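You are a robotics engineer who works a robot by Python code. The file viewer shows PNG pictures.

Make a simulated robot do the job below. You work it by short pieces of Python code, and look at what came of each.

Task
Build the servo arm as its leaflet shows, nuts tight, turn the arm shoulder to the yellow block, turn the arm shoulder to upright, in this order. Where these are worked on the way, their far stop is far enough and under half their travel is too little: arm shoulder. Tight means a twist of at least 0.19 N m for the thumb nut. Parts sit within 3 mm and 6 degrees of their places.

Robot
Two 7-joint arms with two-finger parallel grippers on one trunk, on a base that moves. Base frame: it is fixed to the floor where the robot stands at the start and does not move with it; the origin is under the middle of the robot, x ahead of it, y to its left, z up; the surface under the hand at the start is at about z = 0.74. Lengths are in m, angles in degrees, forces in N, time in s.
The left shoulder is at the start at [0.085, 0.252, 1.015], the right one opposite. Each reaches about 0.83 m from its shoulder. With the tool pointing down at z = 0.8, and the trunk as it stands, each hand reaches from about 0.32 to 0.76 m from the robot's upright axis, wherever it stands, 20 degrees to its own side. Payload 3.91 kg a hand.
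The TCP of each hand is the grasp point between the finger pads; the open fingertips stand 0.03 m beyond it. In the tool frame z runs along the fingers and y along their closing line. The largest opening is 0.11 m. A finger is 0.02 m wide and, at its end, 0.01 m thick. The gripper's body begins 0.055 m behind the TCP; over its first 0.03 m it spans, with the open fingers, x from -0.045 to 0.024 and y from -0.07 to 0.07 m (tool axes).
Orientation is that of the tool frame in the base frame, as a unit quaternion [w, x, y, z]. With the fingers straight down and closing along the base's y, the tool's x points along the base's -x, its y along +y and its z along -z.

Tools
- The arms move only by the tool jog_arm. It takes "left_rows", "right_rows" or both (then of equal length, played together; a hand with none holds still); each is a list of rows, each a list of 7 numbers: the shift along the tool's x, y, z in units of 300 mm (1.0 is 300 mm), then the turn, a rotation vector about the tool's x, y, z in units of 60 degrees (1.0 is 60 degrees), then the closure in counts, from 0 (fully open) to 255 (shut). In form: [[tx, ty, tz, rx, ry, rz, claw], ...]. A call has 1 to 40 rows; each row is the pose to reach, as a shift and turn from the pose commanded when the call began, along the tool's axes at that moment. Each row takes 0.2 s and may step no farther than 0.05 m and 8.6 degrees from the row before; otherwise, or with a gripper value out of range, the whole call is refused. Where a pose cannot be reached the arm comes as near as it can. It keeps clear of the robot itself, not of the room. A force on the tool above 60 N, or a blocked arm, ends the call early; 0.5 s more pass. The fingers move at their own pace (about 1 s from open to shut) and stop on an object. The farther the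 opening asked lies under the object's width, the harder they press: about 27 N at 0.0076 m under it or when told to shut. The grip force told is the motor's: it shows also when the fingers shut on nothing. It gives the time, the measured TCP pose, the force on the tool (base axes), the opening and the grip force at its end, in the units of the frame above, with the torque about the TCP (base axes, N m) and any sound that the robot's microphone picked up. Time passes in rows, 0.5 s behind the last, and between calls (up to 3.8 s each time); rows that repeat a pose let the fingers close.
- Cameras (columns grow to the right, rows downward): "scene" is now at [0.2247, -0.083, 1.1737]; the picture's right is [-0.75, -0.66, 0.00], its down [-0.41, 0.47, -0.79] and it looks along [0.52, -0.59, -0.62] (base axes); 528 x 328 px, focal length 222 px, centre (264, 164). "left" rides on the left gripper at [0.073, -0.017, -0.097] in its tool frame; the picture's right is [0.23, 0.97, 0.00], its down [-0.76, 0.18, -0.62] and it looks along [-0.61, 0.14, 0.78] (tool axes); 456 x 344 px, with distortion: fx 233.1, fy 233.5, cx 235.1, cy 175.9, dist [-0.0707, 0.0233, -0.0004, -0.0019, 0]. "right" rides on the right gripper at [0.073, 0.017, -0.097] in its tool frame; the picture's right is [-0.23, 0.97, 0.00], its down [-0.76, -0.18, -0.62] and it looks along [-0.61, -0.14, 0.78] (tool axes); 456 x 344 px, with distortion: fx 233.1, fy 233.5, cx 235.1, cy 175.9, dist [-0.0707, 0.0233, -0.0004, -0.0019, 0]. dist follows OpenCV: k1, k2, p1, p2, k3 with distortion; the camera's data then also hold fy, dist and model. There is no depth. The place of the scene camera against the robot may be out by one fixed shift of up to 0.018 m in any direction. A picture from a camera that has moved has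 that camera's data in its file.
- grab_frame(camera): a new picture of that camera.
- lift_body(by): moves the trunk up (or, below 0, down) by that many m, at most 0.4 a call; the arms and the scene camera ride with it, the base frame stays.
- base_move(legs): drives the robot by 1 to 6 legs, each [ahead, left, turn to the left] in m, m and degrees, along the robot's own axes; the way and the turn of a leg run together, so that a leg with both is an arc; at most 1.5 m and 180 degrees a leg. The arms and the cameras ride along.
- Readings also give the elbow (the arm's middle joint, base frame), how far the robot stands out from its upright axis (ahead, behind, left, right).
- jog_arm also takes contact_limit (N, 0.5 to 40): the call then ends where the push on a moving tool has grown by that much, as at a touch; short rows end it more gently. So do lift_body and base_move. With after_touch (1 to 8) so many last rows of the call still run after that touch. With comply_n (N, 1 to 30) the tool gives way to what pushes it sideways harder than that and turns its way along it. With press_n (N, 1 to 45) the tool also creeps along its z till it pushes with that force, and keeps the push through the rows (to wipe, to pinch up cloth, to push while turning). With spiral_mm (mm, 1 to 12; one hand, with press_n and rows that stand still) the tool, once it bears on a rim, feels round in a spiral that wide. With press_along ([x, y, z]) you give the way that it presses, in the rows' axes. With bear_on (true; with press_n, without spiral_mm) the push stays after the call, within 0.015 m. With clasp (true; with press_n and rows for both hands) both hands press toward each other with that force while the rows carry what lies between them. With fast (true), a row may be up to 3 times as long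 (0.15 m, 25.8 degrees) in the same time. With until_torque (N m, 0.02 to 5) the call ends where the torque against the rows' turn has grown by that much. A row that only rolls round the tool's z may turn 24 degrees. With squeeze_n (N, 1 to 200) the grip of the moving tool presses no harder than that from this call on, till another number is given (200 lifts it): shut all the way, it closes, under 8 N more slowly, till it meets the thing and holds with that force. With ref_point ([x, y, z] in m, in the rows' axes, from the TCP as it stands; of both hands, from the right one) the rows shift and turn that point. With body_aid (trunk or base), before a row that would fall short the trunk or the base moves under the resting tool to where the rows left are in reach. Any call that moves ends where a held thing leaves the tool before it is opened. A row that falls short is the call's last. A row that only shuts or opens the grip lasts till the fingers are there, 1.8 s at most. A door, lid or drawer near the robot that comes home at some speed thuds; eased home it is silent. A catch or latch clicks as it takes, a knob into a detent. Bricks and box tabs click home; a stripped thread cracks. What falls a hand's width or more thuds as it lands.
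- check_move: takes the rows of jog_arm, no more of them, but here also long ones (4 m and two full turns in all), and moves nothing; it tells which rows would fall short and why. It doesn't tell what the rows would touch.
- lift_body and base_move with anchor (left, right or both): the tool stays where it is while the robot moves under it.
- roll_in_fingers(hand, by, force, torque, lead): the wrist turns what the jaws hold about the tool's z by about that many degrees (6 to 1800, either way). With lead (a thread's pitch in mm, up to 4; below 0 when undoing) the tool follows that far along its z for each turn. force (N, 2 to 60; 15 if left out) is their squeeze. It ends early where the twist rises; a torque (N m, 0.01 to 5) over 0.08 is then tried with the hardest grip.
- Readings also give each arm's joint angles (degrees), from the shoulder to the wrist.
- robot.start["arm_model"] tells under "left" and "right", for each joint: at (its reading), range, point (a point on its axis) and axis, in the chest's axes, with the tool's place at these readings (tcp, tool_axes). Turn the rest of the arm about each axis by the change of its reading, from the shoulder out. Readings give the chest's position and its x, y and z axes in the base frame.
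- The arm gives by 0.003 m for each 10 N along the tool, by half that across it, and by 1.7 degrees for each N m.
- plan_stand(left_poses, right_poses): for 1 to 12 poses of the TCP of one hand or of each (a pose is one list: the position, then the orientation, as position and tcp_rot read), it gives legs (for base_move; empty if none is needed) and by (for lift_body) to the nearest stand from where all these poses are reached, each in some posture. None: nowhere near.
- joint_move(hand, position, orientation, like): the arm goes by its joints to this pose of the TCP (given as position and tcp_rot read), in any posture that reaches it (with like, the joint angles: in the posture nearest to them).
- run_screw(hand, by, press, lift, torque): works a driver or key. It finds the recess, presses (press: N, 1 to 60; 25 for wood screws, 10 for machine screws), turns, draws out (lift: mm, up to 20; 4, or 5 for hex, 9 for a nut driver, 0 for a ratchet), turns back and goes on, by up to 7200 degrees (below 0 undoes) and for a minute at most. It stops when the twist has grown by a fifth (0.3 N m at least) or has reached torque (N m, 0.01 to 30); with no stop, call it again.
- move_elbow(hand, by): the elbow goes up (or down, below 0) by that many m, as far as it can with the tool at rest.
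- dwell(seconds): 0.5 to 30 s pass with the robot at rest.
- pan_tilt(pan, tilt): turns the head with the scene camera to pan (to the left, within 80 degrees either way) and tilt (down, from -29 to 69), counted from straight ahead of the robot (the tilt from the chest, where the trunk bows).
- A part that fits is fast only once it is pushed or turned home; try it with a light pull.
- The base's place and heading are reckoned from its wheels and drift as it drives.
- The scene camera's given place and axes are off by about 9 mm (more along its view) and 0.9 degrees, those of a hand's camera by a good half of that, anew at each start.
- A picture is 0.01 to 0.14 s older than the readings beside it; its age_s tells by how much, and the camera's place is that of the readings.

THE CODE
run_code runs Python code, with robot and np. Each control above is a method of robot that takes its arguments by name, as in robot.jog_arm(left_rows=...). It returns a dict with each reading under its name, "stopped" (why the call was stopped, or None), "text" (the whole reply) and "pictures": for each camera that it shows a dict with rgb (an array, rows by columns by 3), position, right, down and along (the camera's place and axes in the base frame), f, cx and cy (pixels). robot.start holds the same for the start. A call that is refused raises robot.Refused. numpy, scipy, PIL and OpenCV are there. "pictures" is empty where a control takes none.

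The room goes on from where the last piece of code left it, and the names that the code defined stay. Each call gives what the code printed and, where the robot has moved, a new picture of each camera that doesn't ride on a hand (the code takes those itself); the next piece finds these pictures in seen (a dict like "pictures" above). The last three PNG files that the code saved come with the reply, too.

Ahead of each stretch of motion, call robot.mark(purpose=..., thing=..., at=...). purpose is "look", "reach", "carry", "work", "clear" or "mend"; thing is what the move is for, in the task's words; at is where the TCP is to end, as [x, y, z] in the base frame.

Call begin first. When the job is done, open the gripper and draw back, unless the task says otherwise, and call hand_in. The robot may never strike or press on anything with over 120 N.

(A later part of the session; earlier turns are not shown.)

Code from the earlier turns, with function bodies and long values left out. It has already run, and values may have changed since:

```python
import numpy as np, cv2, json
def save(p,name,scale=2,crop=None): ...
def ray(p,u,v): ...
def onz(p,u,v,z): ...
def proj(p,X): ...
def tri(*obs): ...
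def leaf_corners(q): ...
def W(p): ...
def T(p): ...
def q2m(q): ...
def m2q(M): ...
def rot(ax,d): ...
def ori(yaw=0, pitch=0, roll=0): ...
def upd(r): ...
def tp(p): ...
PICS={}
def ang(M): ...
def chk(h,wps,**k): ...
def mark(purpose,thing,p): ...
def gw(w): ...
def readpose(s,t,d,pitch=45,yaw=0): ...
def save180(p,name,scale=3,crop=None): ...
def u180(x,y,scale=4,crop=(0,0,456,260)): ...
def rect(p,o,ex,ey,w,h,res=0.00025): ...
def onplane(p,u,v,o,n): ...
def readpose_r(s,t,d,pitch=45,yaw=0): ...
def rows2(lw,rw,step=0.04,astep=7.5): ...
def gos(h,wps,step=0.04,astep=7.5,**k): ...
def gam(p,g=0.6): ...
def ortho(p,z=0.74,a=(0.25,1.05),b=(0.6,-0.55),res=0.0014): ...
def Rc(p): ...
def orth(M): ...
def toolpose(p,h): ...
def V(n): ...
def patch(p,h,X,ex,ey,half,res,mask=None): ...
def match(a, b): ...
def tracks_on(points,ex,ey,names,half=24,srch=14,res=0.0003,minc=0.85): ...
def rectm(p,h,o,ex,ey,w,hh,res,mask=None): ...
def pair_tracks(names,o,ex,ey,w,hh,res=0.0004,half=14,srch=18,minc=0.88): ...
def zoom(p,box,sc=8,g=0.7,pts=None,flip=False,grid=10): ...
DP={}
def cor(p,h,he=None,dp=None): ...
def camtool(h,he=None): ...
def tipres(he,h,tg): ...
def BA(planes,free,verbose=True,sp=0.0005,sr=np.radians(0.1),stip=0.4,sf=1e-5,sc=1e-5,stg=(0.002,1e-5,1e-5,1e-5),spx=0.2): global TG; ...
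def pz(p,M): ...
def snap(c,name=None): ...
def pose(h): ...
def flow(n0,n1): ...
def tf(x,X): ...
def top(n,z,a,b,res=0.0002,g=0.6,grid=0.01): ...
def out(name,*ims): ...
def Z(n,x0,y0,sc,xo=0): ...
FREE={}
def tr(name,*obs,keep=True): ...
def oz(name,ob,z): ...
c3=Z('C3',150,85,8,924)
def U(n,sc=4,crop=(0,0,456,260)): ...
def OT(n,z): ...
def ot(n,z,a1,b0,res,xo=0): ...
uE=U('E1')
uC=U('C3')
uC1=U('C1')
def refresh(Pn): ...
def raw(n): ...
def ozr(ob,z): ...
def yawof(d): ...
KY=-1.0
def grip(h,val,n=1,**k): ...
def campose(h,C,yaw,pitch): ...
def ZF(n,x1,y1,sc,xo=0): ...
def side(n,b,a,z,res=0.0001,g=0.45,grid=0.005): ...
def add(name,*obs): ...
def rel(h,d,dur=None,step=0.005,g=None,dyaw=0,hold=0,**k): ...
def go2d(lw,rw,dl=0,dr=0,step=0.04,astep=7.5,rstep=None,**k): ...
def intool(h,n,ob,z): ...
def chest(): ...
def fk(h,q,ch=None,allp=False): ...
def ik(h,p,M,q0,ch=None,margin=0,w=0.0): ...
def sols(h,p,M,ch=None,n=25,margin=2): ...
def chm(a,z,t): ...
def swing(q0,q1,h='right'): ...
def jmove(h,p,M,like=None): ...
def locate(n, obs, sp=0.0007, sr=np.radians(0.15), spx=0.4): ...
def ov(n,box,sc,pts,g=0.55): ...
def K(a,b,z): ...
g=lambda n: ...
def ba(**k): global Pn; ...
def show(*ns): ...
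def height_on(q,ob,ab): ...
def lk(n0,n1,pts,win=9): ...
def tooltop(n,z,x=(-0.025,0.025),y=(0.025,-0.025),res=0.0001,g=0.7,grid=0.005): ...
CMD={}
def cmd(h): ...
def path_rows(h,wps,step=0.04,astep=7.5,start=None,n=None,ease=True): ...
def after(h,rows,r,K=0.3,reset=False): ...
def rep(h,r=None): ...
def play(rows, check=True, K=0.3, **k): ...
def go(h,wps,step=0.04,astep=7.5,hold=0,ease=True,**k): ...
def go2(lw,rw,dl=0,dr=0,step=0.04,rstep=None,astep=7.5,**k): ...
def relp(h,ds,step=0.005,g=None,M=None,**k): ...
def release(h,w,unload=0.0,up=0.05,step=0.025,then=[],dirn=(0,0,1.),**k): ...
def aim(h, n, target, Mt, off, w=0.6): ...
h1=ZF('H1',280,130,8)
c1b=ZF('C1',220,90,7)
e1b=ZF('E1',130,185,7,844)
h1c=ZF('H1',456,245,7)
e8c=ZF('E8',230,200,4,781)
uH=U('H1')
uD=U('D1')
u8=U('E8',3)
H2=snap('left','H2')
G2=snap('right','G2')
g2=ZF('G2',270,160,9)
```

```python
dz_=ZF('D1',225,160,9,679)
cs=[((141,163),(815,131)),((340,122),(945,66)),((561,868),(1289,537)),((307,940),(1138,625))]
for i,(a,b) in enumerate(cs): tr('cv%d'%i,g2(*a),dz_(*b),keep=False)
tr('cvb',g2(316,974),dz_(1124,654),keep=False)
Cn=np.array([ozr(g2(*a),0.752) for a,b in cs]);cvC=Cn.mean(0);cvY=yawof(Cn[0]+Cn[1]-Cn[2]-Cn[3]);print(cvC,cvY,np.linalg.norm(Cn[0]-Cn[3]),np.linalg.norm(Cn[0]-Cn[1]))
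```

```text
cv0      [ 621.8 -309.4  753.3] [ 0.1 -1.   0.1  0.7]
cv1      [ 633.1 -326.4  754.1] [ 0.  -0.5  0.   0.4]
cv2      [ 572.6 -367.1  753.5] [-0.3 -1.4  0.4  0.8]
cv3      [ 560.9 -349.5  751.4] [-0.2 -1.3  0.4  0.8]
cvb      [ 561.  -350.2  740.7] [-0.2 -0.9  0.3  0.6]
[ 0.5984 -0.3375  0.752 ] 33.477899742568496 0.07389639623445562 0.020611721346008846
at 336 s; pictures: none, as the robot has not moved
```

```python
def close2(**k):
    return play({'left':[[0,0,0,0,0,0,255]],'right':[[0,0,0,0,0,0,255]]},check=False,K=0.0,**k)
def close(h,**k): return play({h:[[0,0,0,0,0,0,255]]},check=False,K=0.0,**k)
CMD['right']=pose('right')
mark('reach','green circuit board and red cover',(0.4803,0.1205,0.784))
go2([((0.4803,0.1204,0.7842),None,gw(0.062))],[((cvC[0],cvC[1],0.79),ori(cvY)),((cvC[0],cvC[1],0.7755),None,gw(0.032))],step=0.015,rstep=0.025)
close2()
H3=snap('left','H3');G3=snap('right','G3')
out('a.png',tooltop('H3',0.0237,(-0.03,0.025),(0.04,-0.04)),tooltop('G3',0.023,(-0.045,0.045),(0.025,-0.025)))
```

```text
left t 338.0 p [0.4809 0.1199 0.7838] z=[-0.001  0.001 -1.   ] y=[0.016 1.    0.001] F [-0.8 -0.2  0.8] M [-0.    0.01  0.  ] w 0.062 gf 0.1 q [  97    7 -101  111 -114   86  -75]
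   left track err mm [ 0.6 -0.5 -0.4] deg [0.05 0.08 0.09]
right t 338.0 p [ 0.5971 -0.339   0.7769] z=[ 0.002  0.003 -1.   ] y=[-0.55   0.835  0.001] F [ 0.6  0.6 -0.8] M [-0.03 -0.01 -0.01] w 0.0325 gf 0.1 q [ 81  77 -76  97  79 -70 -12]
   right track err mm [-1.3 -1.4  1.4] deg [ 0.16 -0.1  -0.12]
left t 338.9 p [0.4807 0.1199 0.7838] z=[-0.001  0.001 -1.   ] y=[0.017 1.    0.001] F [-0.2  0.2 -0. ] M [ 0.01 -0.02 -0.04] w 0.061 gf 27.0 q [  97    7 -101  111 -114   86  -75]
   left track err mm [ 0.2 -0.4 -0.2] deg [0.03 0.05 0.05]
right t 338.9 p [ 0.5971 -0.3391  0.7769] z=[ 0.002  0.003 -1.   ] y=[-0.55   0.835  0.001] F [ 0.   0.  -0.1] M [ 0.01 -0.04 -0.02] w 0.02 gf 27.2 q [ 81  77 -76  97  79 -70 -12]
   right track err mm [-1.  -1.1  1. ] deg [ 0.11 -0.07 -0.09]
at 339 s; pictures: scene, a.png
```

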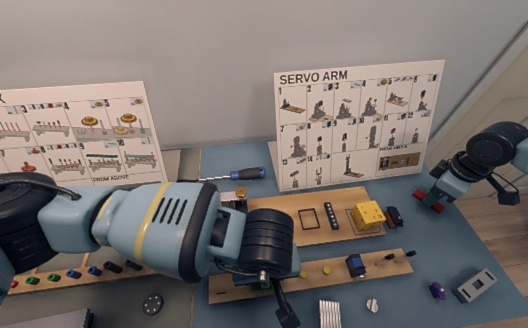

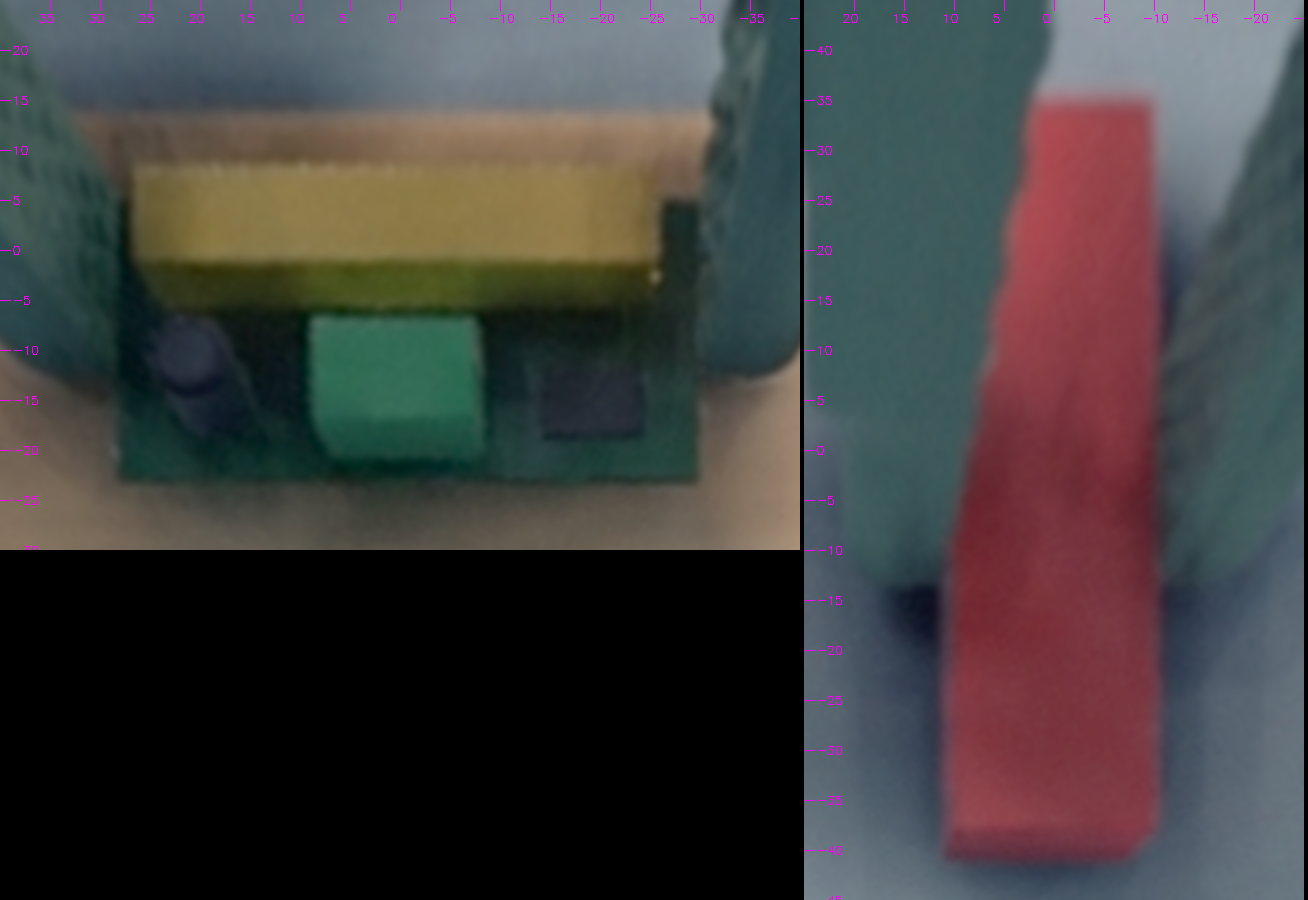

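```python
mark('mend','green circuit board',(0.4803,0.1205,0.7865))
z_=-0.0025/0.3
play({'left':[[0,0,0,0,0,0,gw(0.066)],[0,0,z_,0,0,0,gw(0.066)],[0,0,z_,0,0,0,gw(0.066)],[0,0,z_,0,0,0,255]]})
H3=snap('left','H3');out('a.png',tooltop('H3',0.0255,(-0.03,0.025),(0.04,-0.04)))
```

```text
left t 340.9 p [0.4802 0.1207 0.7869] z=[ 0.003  0.002 -1.   ] y=[0.02  1.    0.002] F [-0.1  0.1  0.2] M [-0.01 -0.01  0.  ] w 0.051 gf 27.0 q [  97    7 -101  111 -114   86  -74]
   left track err mm [-0.3  0.4  0.3] deg [ 0.1  -0.14 -0.11]
at 341 s; pictures: scene, a.png
```

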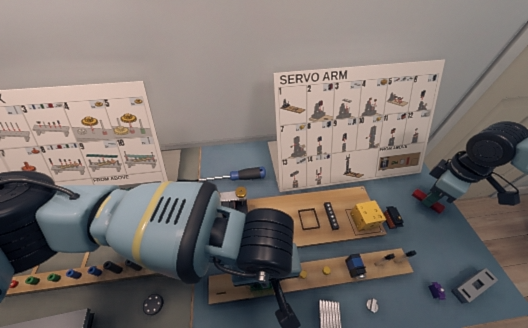

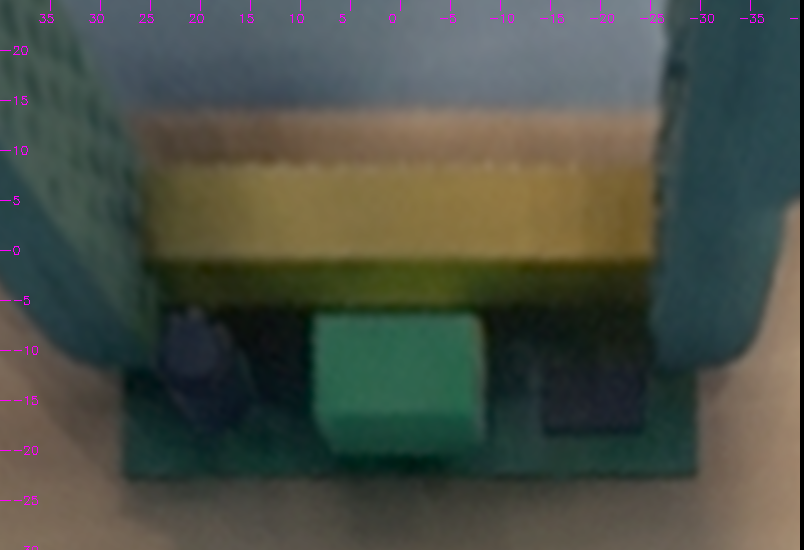

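```python
mark('carry','green circuit board',(0.5987,0.074,0.80))
pl=cmd('left')[0];pr=cmd('right')[0]
go2([(pl+[0,0,0.03],None),((0.57,0.08,0.845),None),((0.5987,0.074,0.84),ori(KY))],[(pr+[0,0,0.04],None),((0.595,-0.30,0.87),ori(20)),((0.595,-0.22,0.875),ori(KY))],step=0.03)
H4=snap('left','H4');out('a.png',zoom(H4,(60,40,340,200),6,0.6)[::-1,::-1])
```

```text
left t 343.0 p [0.5965 0.0751 0.8412] z=[ 0.     0.002 -1.   ] y=[0.019 1.    0.002] F [ 0.2 -0.1 -0.1] M [ 0.02 -0.    0.01] w 0.051 gf 27.0 q [ 104    0  -92   87 -103   87  -94]
   left track err mm [-2.2  1.1  1.2] deg [ 0.12 -0.03 -0.08]
right t 343.0 p [ 0.5947 -0.2207  0.8753] z=[-0.003 -0.001 -1.   ] y=[ 0.017  1.    -0.001] F [ 0.3 -0.1  0. ] M [ 0.01 -0.02  0.01] w 0.02 gf 26.9 q [ 92  73 -72 116  81 -88  44]
   right track err mm [-0.3 -0.7  0.3] deg [-0.03  0.14  0.05]
at 343 s; pictures: scene, a.png
```

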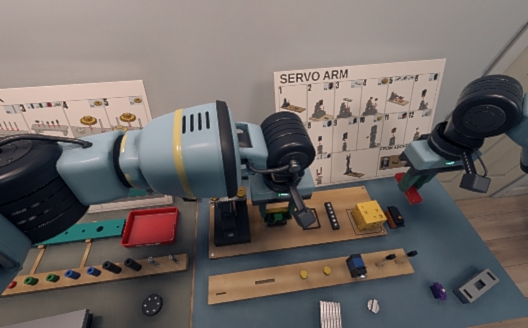

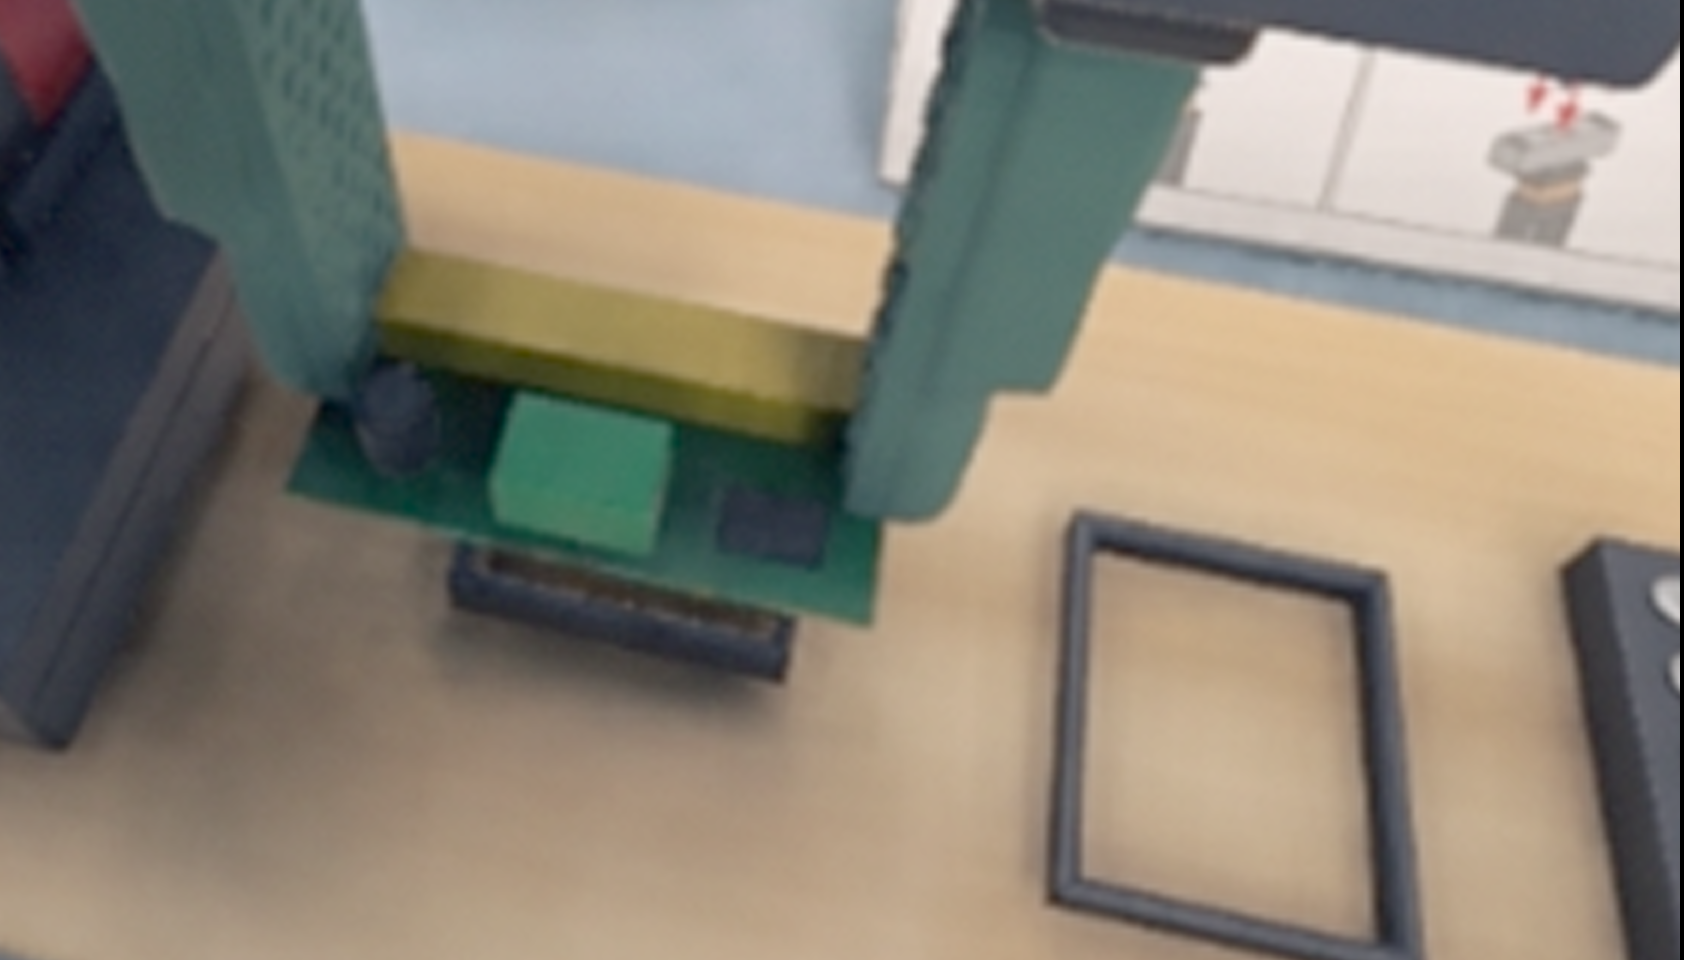

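```python
e=ZF('H4',340,200,6)
q=locate('H4',[('skFLb',e(450,607)),('skFRb',e(783,683)),('sinkBL',e(1075,509)),('sinkBR',e(1389,570)),('sinkFLb',e(1046,902)),('bbFR',e(65,750))],sp=0.001)
print(q['tool'][0],cmd('left')[0],[intool('left','H4',e(*x),0.0335) for x in ((285,489),(871,626))])
SK=np.array([0.5942,0.0740,0.7625]);tong=np.array([0.0044,0,0.042])
tg=aim('left','H4',SK+[0,0,0.006],ori(KY),tong);print(tg)
go('left',[(tg+[0,0,0.01],ori(KY)),(tg,None)],step=0.011)
H5=snap('left','H5');out('a.png',zoom(H5,(60,40,340,200),6,0.6)[::-1,::-1])
```

```text
H4 dp mm [0.17 0.43 0.15] [ 0.14  0.03 -0.17] res [-0.2  0.3 -0.3  0.1  0.1 -0.3  0.2 -0.3 -0.1  0.   0.3  0.2]
[0.5967 0.0755 0.8413] [0.598  0.0743 0.8404] [array([0.0189, 0.0306, 0.0335]), array([ 0.0192, -0.0304,  0.0335])]
[0.5986 0.0739 0.8105]
left t 344.1 p [0.5992 0.0727 0.8087] z=[-0.001 -0.007 -1.   ] y=[ 0.019  1.    -0.007] F [-1.   0.  -0.9] M [-0.03  0.01  0.01] w 0.051 gf 26.6 q [ 102    0  -94   84 -105   84  -95]
   left track err mm [ 0.6 -1.3 -1.8] deg [-0.39  0.05 -0.1 ]
at 344 s; pictures: scene, a.png
```

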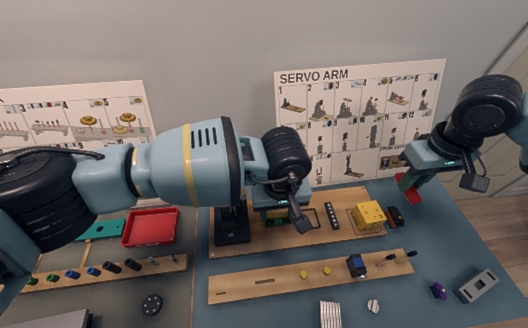

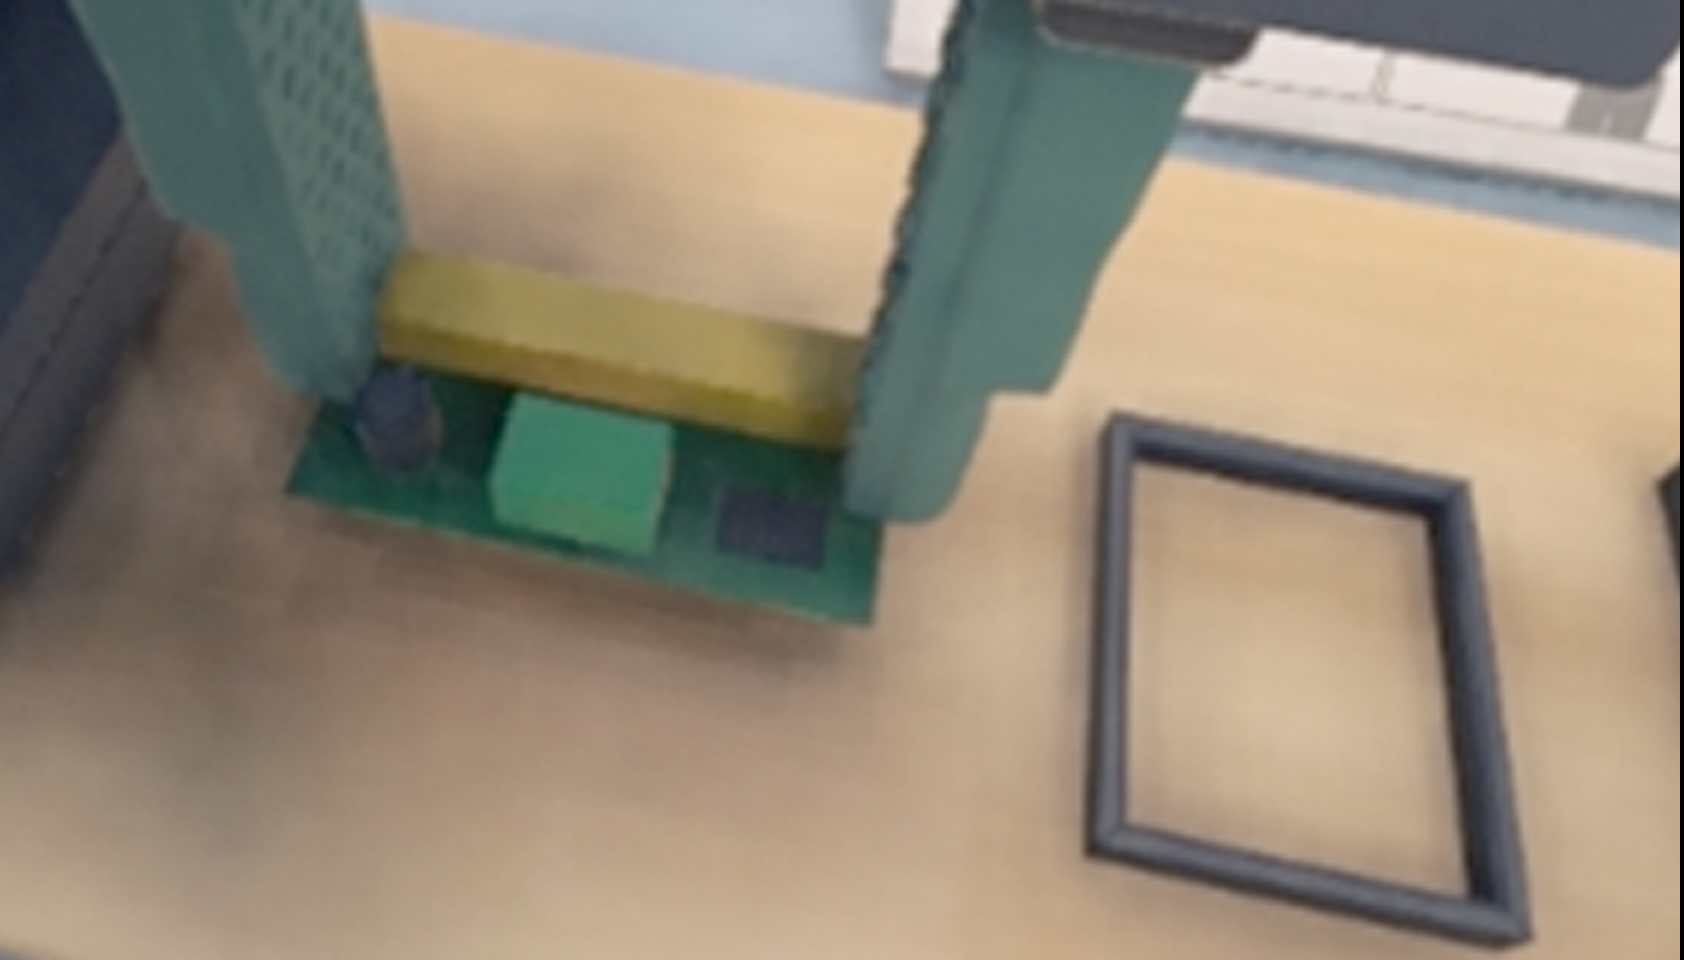

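```python
e4_=e;e=ZF('H5',340,200,6)
Xl=onz(V('H4'),*e4_(882,182)[1:],0.741)
q=locate('H5',[('sinkBL',e(1113,409)),('sinkBR',e(1468,481)),('sinkFLb',e(1084,853)),(Xl,e(886,71))],sp=0.001)
t,M=q['tool'];d=SK-(t+M@tong);print(t,ang(M),d*1e3)
mark('carry','green circuit board',(0.5986,0.074,0.797))
if np.abs(d[:2]).max()<0.003:
    relp('left',[(d[0],d[1],-0.001),(d[0],d[1],-0.018)],step=0.003,contact_limit=6)
    H6=snap('left','H6');out('a.png',zoom(H6,(60,40,340,200),5,0.6)[::-1,::-1])
```

```text
H5 dp mm [-0.5   0.15  0.92] [-0.05 -0.03 -0.04] res [ 0.4 -0.1 -0.4  0.1  0.1 -0.1 -0.1  0.1]
[0.5987 0.0728 0.8096] z=[-0.    -0.008 -1.   ] y=[ 0.02   1.    -0.008] [-0.0456  1.4116 -5.1505]
left t 345.9 p [0.5976 0.0726 0.7992] z=[ 0.001 -0.001 -1.   ] y=[ 0.019  1.    -0.001] F [-1.3 -1.4 -0.1] M [ 0.1  -0.03  0.  ] w 0.051 gf 26.8 q [ 101   -1  -95   84 -106   84  -95]
    ['heard: snap', "stopped in row 7 (left hand): the force on the tool changed by as much as was asked; the commanded pose now lies on the row's line, as far along as the tool got"]
at 346 s; pictures: scene, a.png
```

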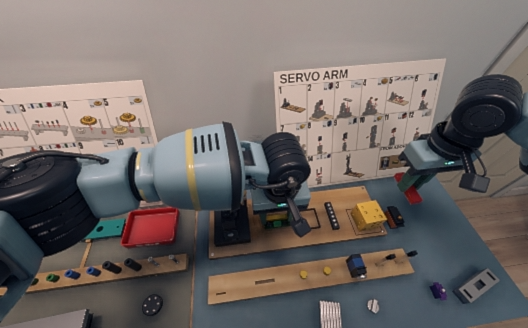

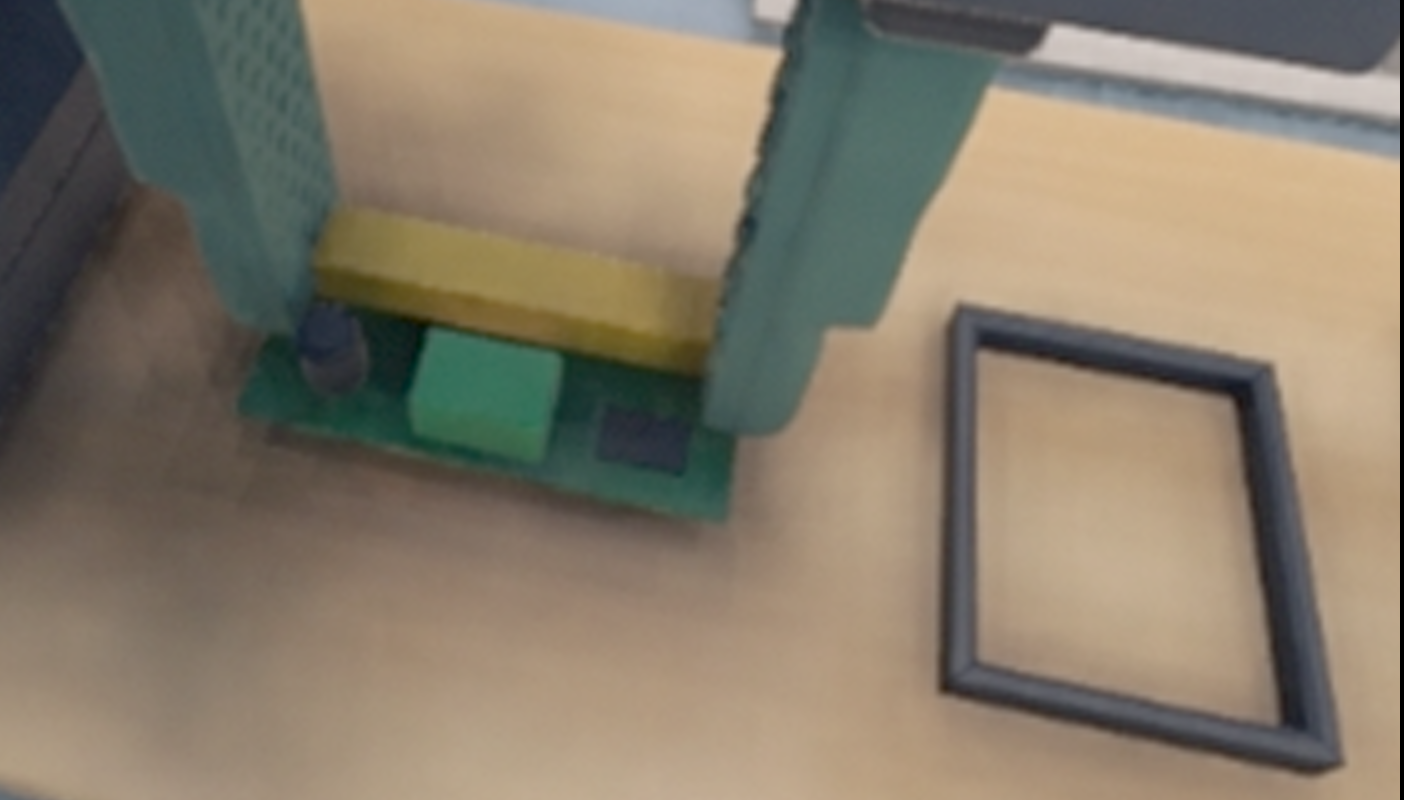

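```python
def presspull(h,press=0.004,pull=0.0015,d=(0,0,-1.)):
    d=np.array(d,float);p,M=cmd(h)
    go(h,[(p+d*press,None)],step=0.002,hold=2,K=0.0,check=False)
    if pull is not None: go(h,[(p-d*pull,None)],step=0.003,hold=2,K=0.0,check=False)
mark('work','green circuit board',(0.598,0.073,0.797))
presspull('left')
```

```text
left t 346.7 p [0.5976 0.0726 0.7992] z=[ 0.001 -0.002 -1.   ] y=[ 0.019  1.    -0.002] F [-0.6 -2.   8.5] M [ 0.26 -0.    0.04] w 0.051 gf 26.5 q [ 101   -1  -95   84 -106   83  -96]
   left track err mm [-0.  0.  4.] deg [-0.05  0.01 -0.  ]
left t 347.6 p [0.5976 0.0726 0.7992] z=[ 0.001 -0.002 -1.   ] y=[ 0.019  1.    -0.002] F [-0.5 -1.  -4.5] M [ 0.14 -0.09  0.04] w 0.051 gf 26.9 q [ 101   -1  -95   84 -106   83  -95]
   left track err mm [-0.  -0.  -1.5] deg [-0.06  0.   -0.  ]
at 348 s; pictures: scene
```

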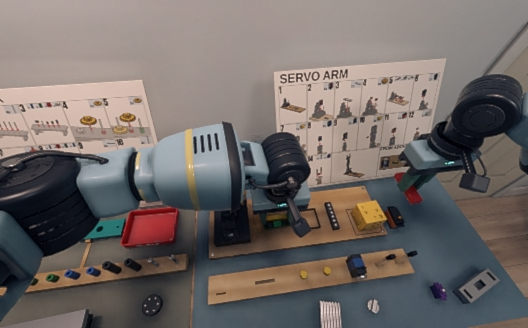

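```python
out('a.png',*[top(n,0.762,(0.365,0.45),(0.05,-0.035),0.00015,0.7,0.005) for n in ('L2','D3','E17')])
for h in ('left','right'):
    print(h,robot.plan_stand(**{h+'_poses':[pz((0.407,0.008,z),ori(-13)) for z in (0.78,0.84)]})['text'])
```

```text
left legs: []
by: 0.0
right legs: []
by: 0.1
at 348 s; pictures: scene, a.png
```

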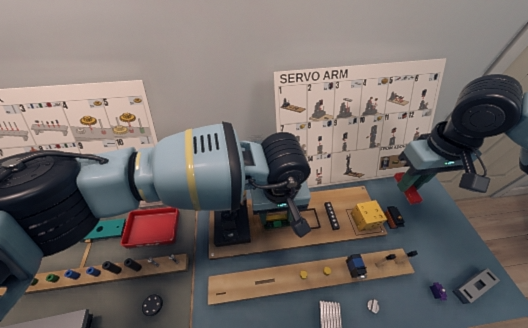

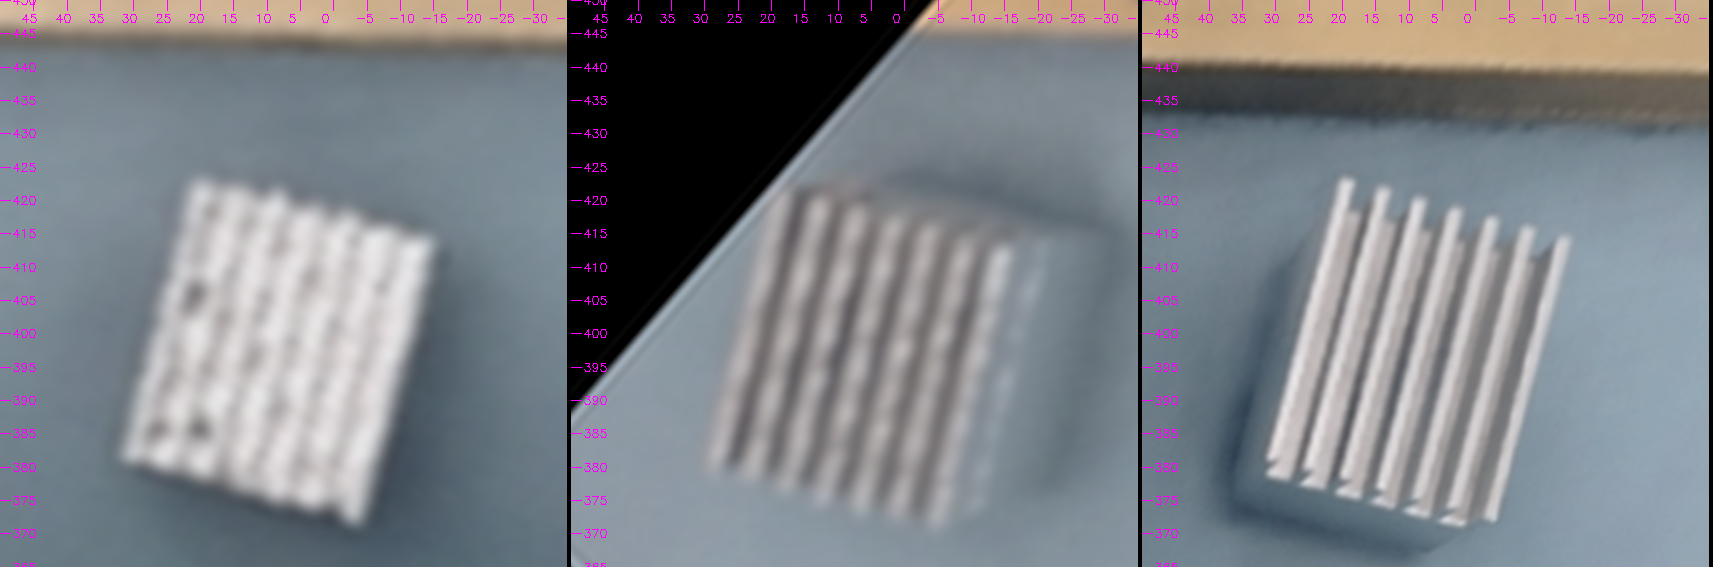

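```python
mark('reach','heat sink',(0.3977,0.0085,0.782))
r=release('left',0.062,unload=-0.0015,up=0.045,step=0.04,then=[((0.41,0.012,0.85),ori(-14.4),gw(0.054)),((0.3977,0.0085,0.815),None)])
if r:
    H7=snap('left','H7')
    mark('carry','red cover',(0.5945,-0.0626,0.79))
    r=go('right',[((0.595,-0.09,0.87),None),((0.5945,-0.0626,0.85),ori(KY))],step=0.035)
    G4=snap('right','G4');out('b.png',zoom(G4,(130,10,380,200),5,0.6)[::-1,::-1],top('H7',0.762,(0.365,0.43),(0.045,-0.025),0.00015,0.7,0.005))
```

```text
left t 351.0 p [0.4001 0.0086 0.8136] z=[-0.003 -0.002 -1.   ] y=[ 0.247  0.969 -0.003] F [ 1.5 -0.8  0.4] M [ 0.   -0.04  0.01] w 0.0539 gf 0.2 q [  99  -16 -101  102 -109   88  -75]
   left track err mm [ 2.4  0.1 -1.4] deg [-0.11  0.17  0.11]
right t 352.9 p [ 0.5956 -0.0602  0.8502] z=[-0.003 -0.    -1.   ] y=[ 0.016  1.    -0.   ] F [ 0.3 -0.2 -0.7] M [ 0.01 -0.04  0.03] w 0.02 gf 27.1 q [ 91  50 -75 119  73 -93  68]
   right track err mm [1.1 2.4 0.2] deg [-0.01  0.19  0.06]
at 353 s; pictures: scene, b.png
```

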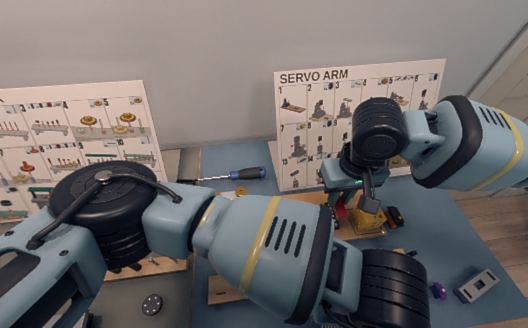

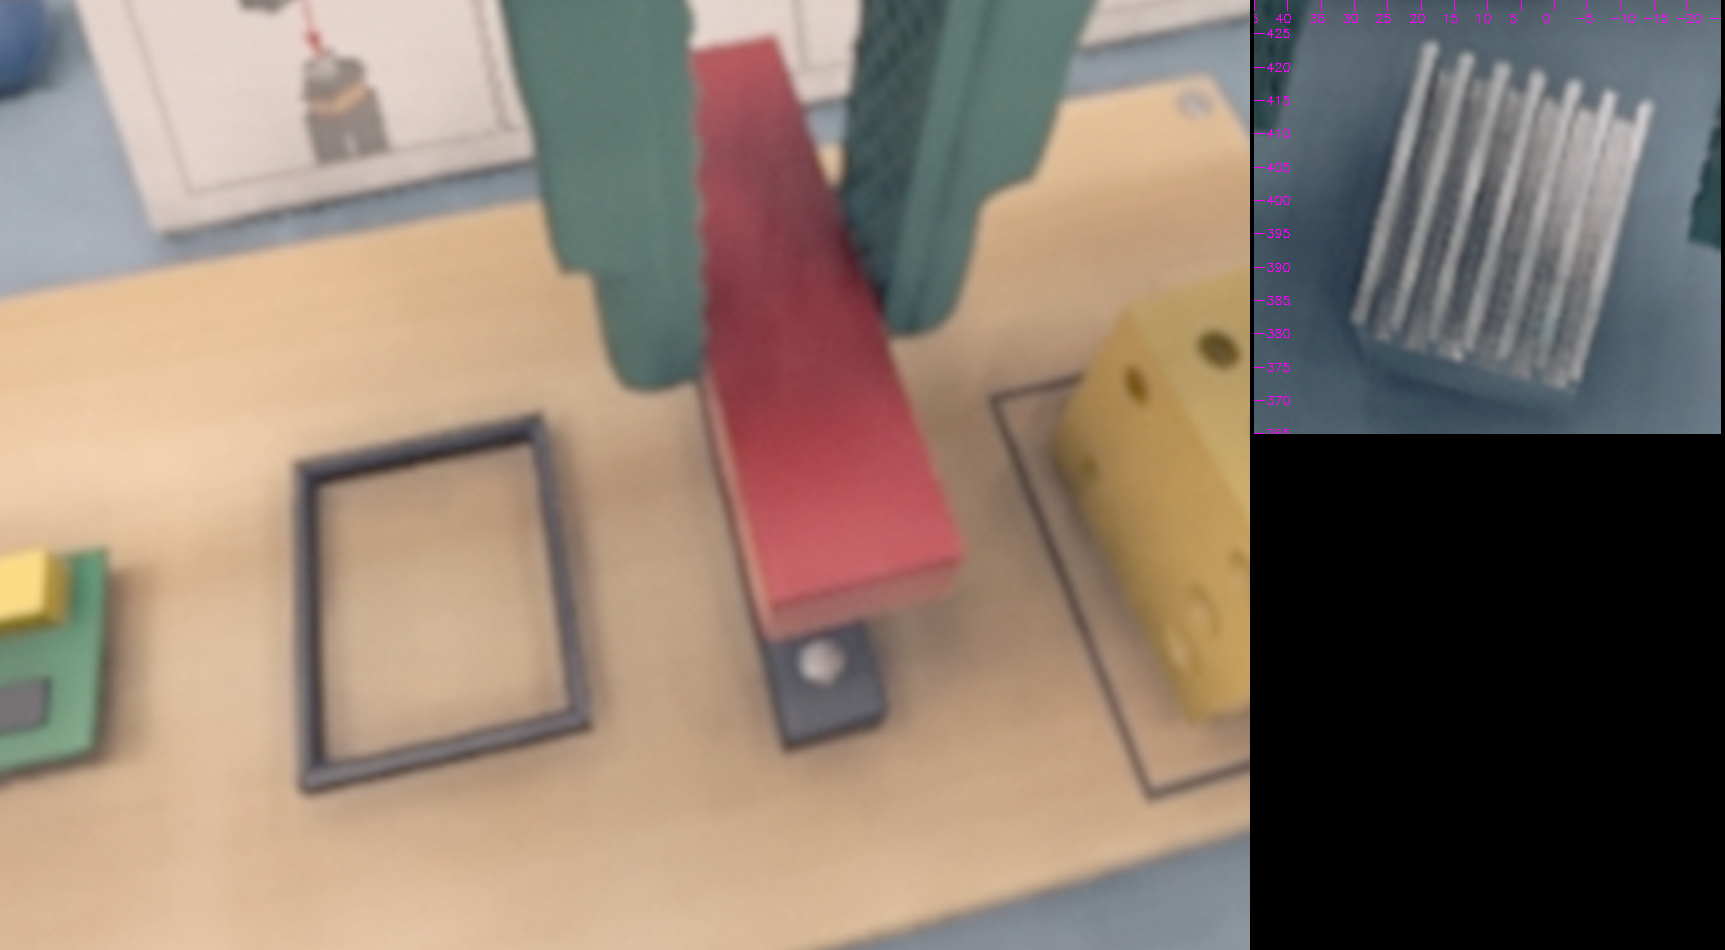

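```python
g4=ZF('G4',380,200,5)
add('sinkBL',g4(293,462),e4_(1075,509));add('sinkBR',g4(541,410),e4_(1389,570));add('sinkFLb',g4(302,795),e4_(1046,902));add('scr1',g4(821,661))
tr('mkBL',g4(992,402),uH(1638,757));tr('leafBL',g4(160,235),uH(1017,379),e4_(882,182),uC1(1258,660))
tr('tsFLb',g4(785,753),h1(1449,828));tr('mkFL',g4(1150,799),uD(212,638));tr('scrBR',g4(1193,103),uD(592,326))
ba(verbose=False);show('scr1','scr2','tsFLb','mkBL','mkFL','scrBR','sinkBL','sinkBR','sinkFLb')
TS=np.array([onz(V('H1'),*h1(*x)[1:],FREE['scr1'][0][2]-0.001) for x in [(1432,162),(1565,186),(1663,854),(1500,820)]]);print(TS*1e3,TS.mean(0))
print(V('G4')['tool'][0],DP['G4'],cmd('right')[0])
for z in (0.0235,0.025): print([intool('right','G4',g4(*x),z)*1e3 for x in ((777,35),(772,602),(964,555))])
```

```text
sinkBL   [618.2  14.9 759.6] [-0.3 -0.   0.8 -0.5 -0.8 -0.2  0.8  0.9  0.  -0.4]
sinkBR   [616.7 -27.3 761. ] [-0.3 -0.1 -0.2 -0.3  0.3 -0.2  0.6  0.7  0.  -0.5]
sinkFLb  [567.7  16.2 755.4] [-0.3 -0.3  0.2 -0.2  0.  -0.1  0.5  0.6 -0.2 -0.2]
scr1     [565.9 -61.8 764.1] [ 0.3 -0.7  0.2 -0.2  0.2  0.1 -0.4  1.1]
mkBL     [ 602.7 -104.9  753.3] [ 0.4  1.1 -0.1 -1.2]
leafBL   [685.6  46.3 741.4] [ 0.3  1.3 -0.2 -0.9  0.4 -0.2  0.1 -0. ]
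tsFLb    [557.3 -53.7 753.3] [ 0.4  1.1 -0.2 -1.1]
mkFL     [ 538.3 -105.   749.9] [ 0.3  1.6  0.6 -0.9]
scrBR    [ 658.  -175.9  749.9] [ 0.1  0.4  0.1 -0.4]
cost img 246.2 prior 49.0 tip 8.6 step 2.4591762441321767e-05 TG [ 9.3796 30.0001 55.1001  0.0002] [0.0995 0.01   0.01   0.01  ]
left mm [ 0.87 -1.52 -3.25] +- [0.32 0.32 0.32] deg [-0.1  -1.09 -0.17] +- [0.09 0.12 0.07] intr [-0. -0.  0.] [0. 0. 0.] tip [ 0.  -0.1 -0.1  0.1  0.1 -0.4 -0.1  0.5]
right mm [-2.01  4.49  3.44] +- [0.35 0.35 0.33] deg [-0.12 -0.67  0.05] +- [0.11 0.14 0.08] intr [-0.  0. -0.] [0. 0. 0.] tip [-0.2 -0.1  0.1  0.1 -0.1  0.7 -0.1 -0.5]
scr1 [565.8 -61.4 764.9]
scr2 [576.6 -61.6 764.9]
tsFLb [557.6 -53.9 752.3]
mkBL [ 603.3 -105.1  752.5]
mkFL [ 538.2 -104.7  750.6]
scrBR [ 658.3 -175.2  750.6]
sinkBL [618.3  14.9 759.2]
sinkBR [617.1 -27.4 760.4]
sinkFLb [567.8  16.2 754.9]
[[625.7968 -54.6958 763.9472]
 [626.0333 -69.9207 763.9472]
 [557.3598 -68.3274 763.9472]
 [557.0336 -53.3924 763.9472]] [ 0.5916 -0.0616  0.7639]
[ 0.5962 -0.0602  0.8507] [ 0.0006  0.      0.0005  0.0005 -0.0012  0.0017] [ 0.5948 -0.0619  0.85  ]
[array([-35.427 , -10.2252,  23.5   ]), array([37.677 ,  9.5733, 23.5   ]), array([ 37.6955, -10.2806,  23.5   ])]
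[array([-36.7842, -10.6316,  25.    ]), array([37.2565,  9.4206, 25.    ]), array([ 37.2752, -10.6877,  25.    ])]
at 353 s; pictures: none, as the robot has not moved
```

```python
TSC=np.array([0.592,-0.0618,0.765]);cvo=np.array([0.0003,-0.0003,0.037])
tg=aim('right','G4',TSC+[0,0,0.005],ori(KY),cvo);print(tg)
mark('carry','red cover',(0.592,-0.0618,0.79))
go('right',[(tg+[0,0,0.012],ori(KY)),(tg,None)],step=0.015)
G5=snap('right','G5');out('b.png',zoom(G5,(130,30,380,200),6,0.6)[::-1,::-1])
```

```text
[ 0.5923 -0.0615  0.807 ]
right t 354.5 p [ 0.5912 -0.0637  0.8063] z=[-0.003  0.001 -1.   ] y=[0.016 1.    0.001] F [ 0.2  0.4 -0.1] M [ 0.02 -0.03 -0.01] w 0.02 gf 27.3 q [ 87  50 -77 117  68 -89  66]
   right track err mm [-1.1 -2.2 -0.7] deg [0.05 0.15 0.08]
at 355 s; pictures: scene, b.png
```

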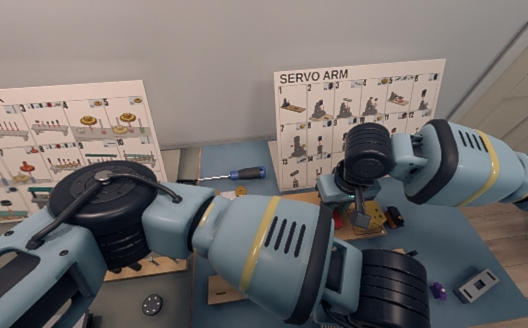

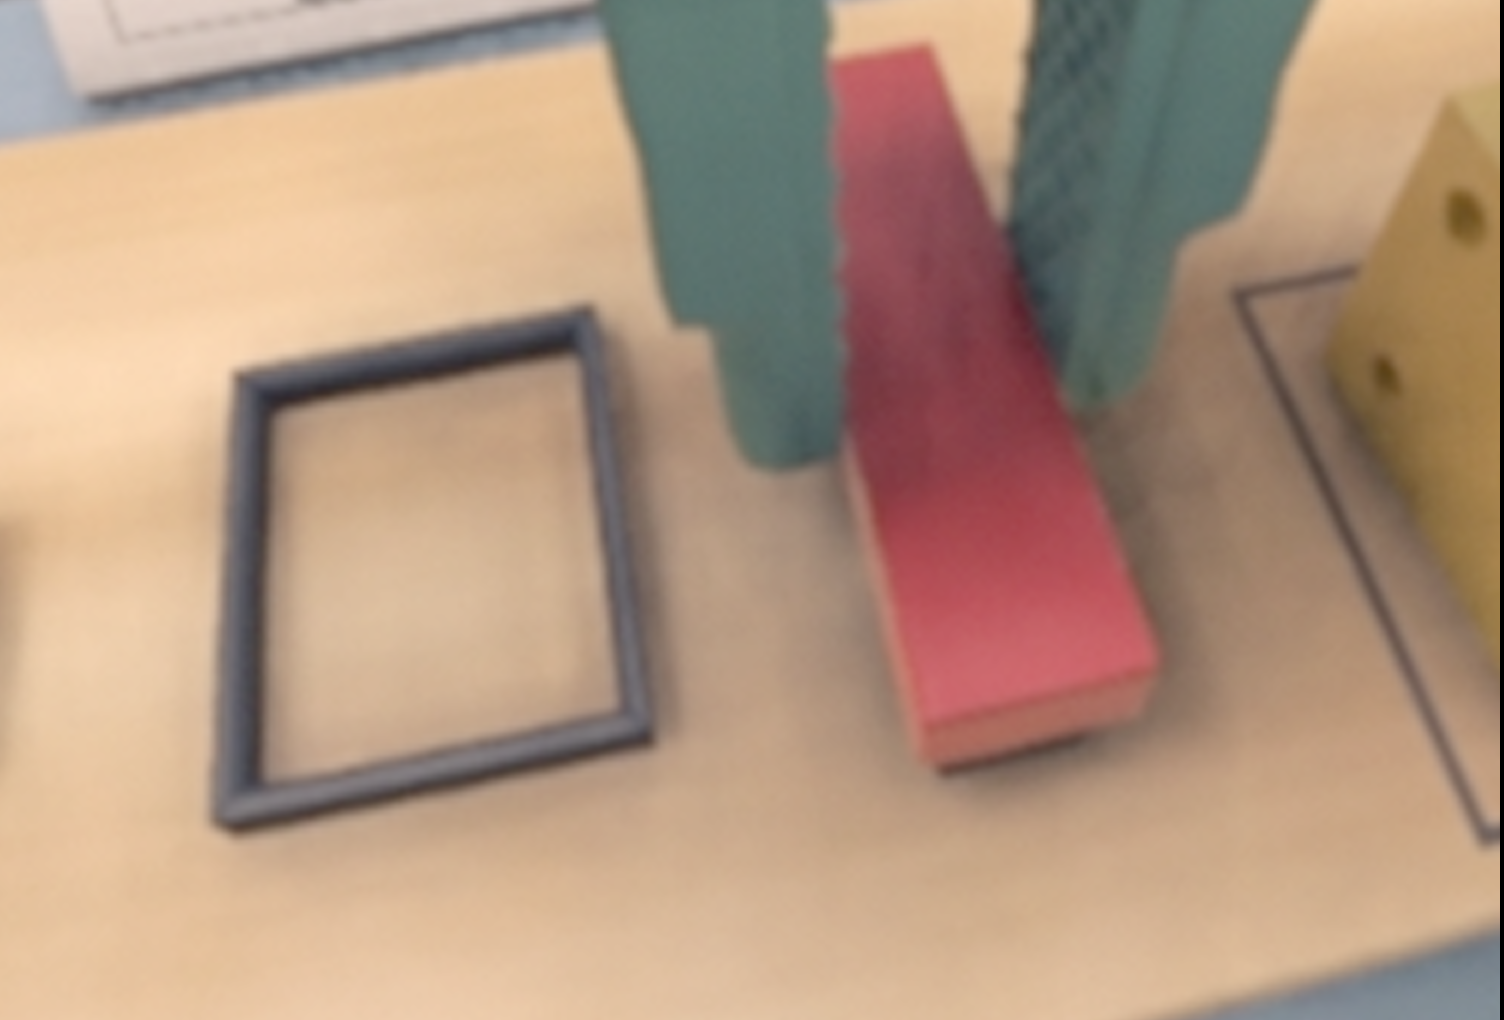

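```python
e=ZF('G5',380,200,6)
q=locate('G5',[('sinkBL',e(233,372)),('sinkBR',e(595,303)),('sinkFLb',e(228,836)),('mkBL',e(1238,296)),('mkFL',e(1487,840)),('tsFLb',e(938,778)),('leafBL',e(83,100))],sp=0.001)
t,M=q['tool'];d=TSC-(t+M@cvo);print(t,ang(M),d*1e3)
if np.abs(d[:2]).max()<0.003:
    relp('right',[(d[0],d[1],-0.001),(d[0],d[1],-0.022)],step=0.003,contact_limit=6)
    G6=snap('right','G6');out('a.png',zoom(G6,(130,30,380,200),5,0.6)[::-1,::-1])
```

```text
G5 dp mm [0.99 2.92 0.19] [ 0.11 -0.01  0.04] res [-0.4 -0.1  0.5  0.2  0.5 -0.1  0.2 -0.1  0.3 -0.2 -0.7  0.4 -0.  -0. ]
[ 0.5922 -0.0608  0.8065] z=[-0.002  0.003 -1.   ] y=[0.015 1.    0.003] [ 0.2337 -0.824  -4.4855]
right t 356.3 p [ 0.5906 -0.064   0.7947] z=[-0.003  0.001 -1.   ] y=[0.018 1.    0.001] F [-3.7  0.2  0.1] M [ 0.04 -0.09  0.  ] w 0.02 gf 27.2 q [ 86  50 -79 116  67 -87  66]
    ['heard: snap', "stopped in row 7 (right hand): the force on the tool changed by as much as was asked; the commanded pose now lies on the row's line, as far along as the tool got"]
at 356 s; pictures: scene, a.png
```

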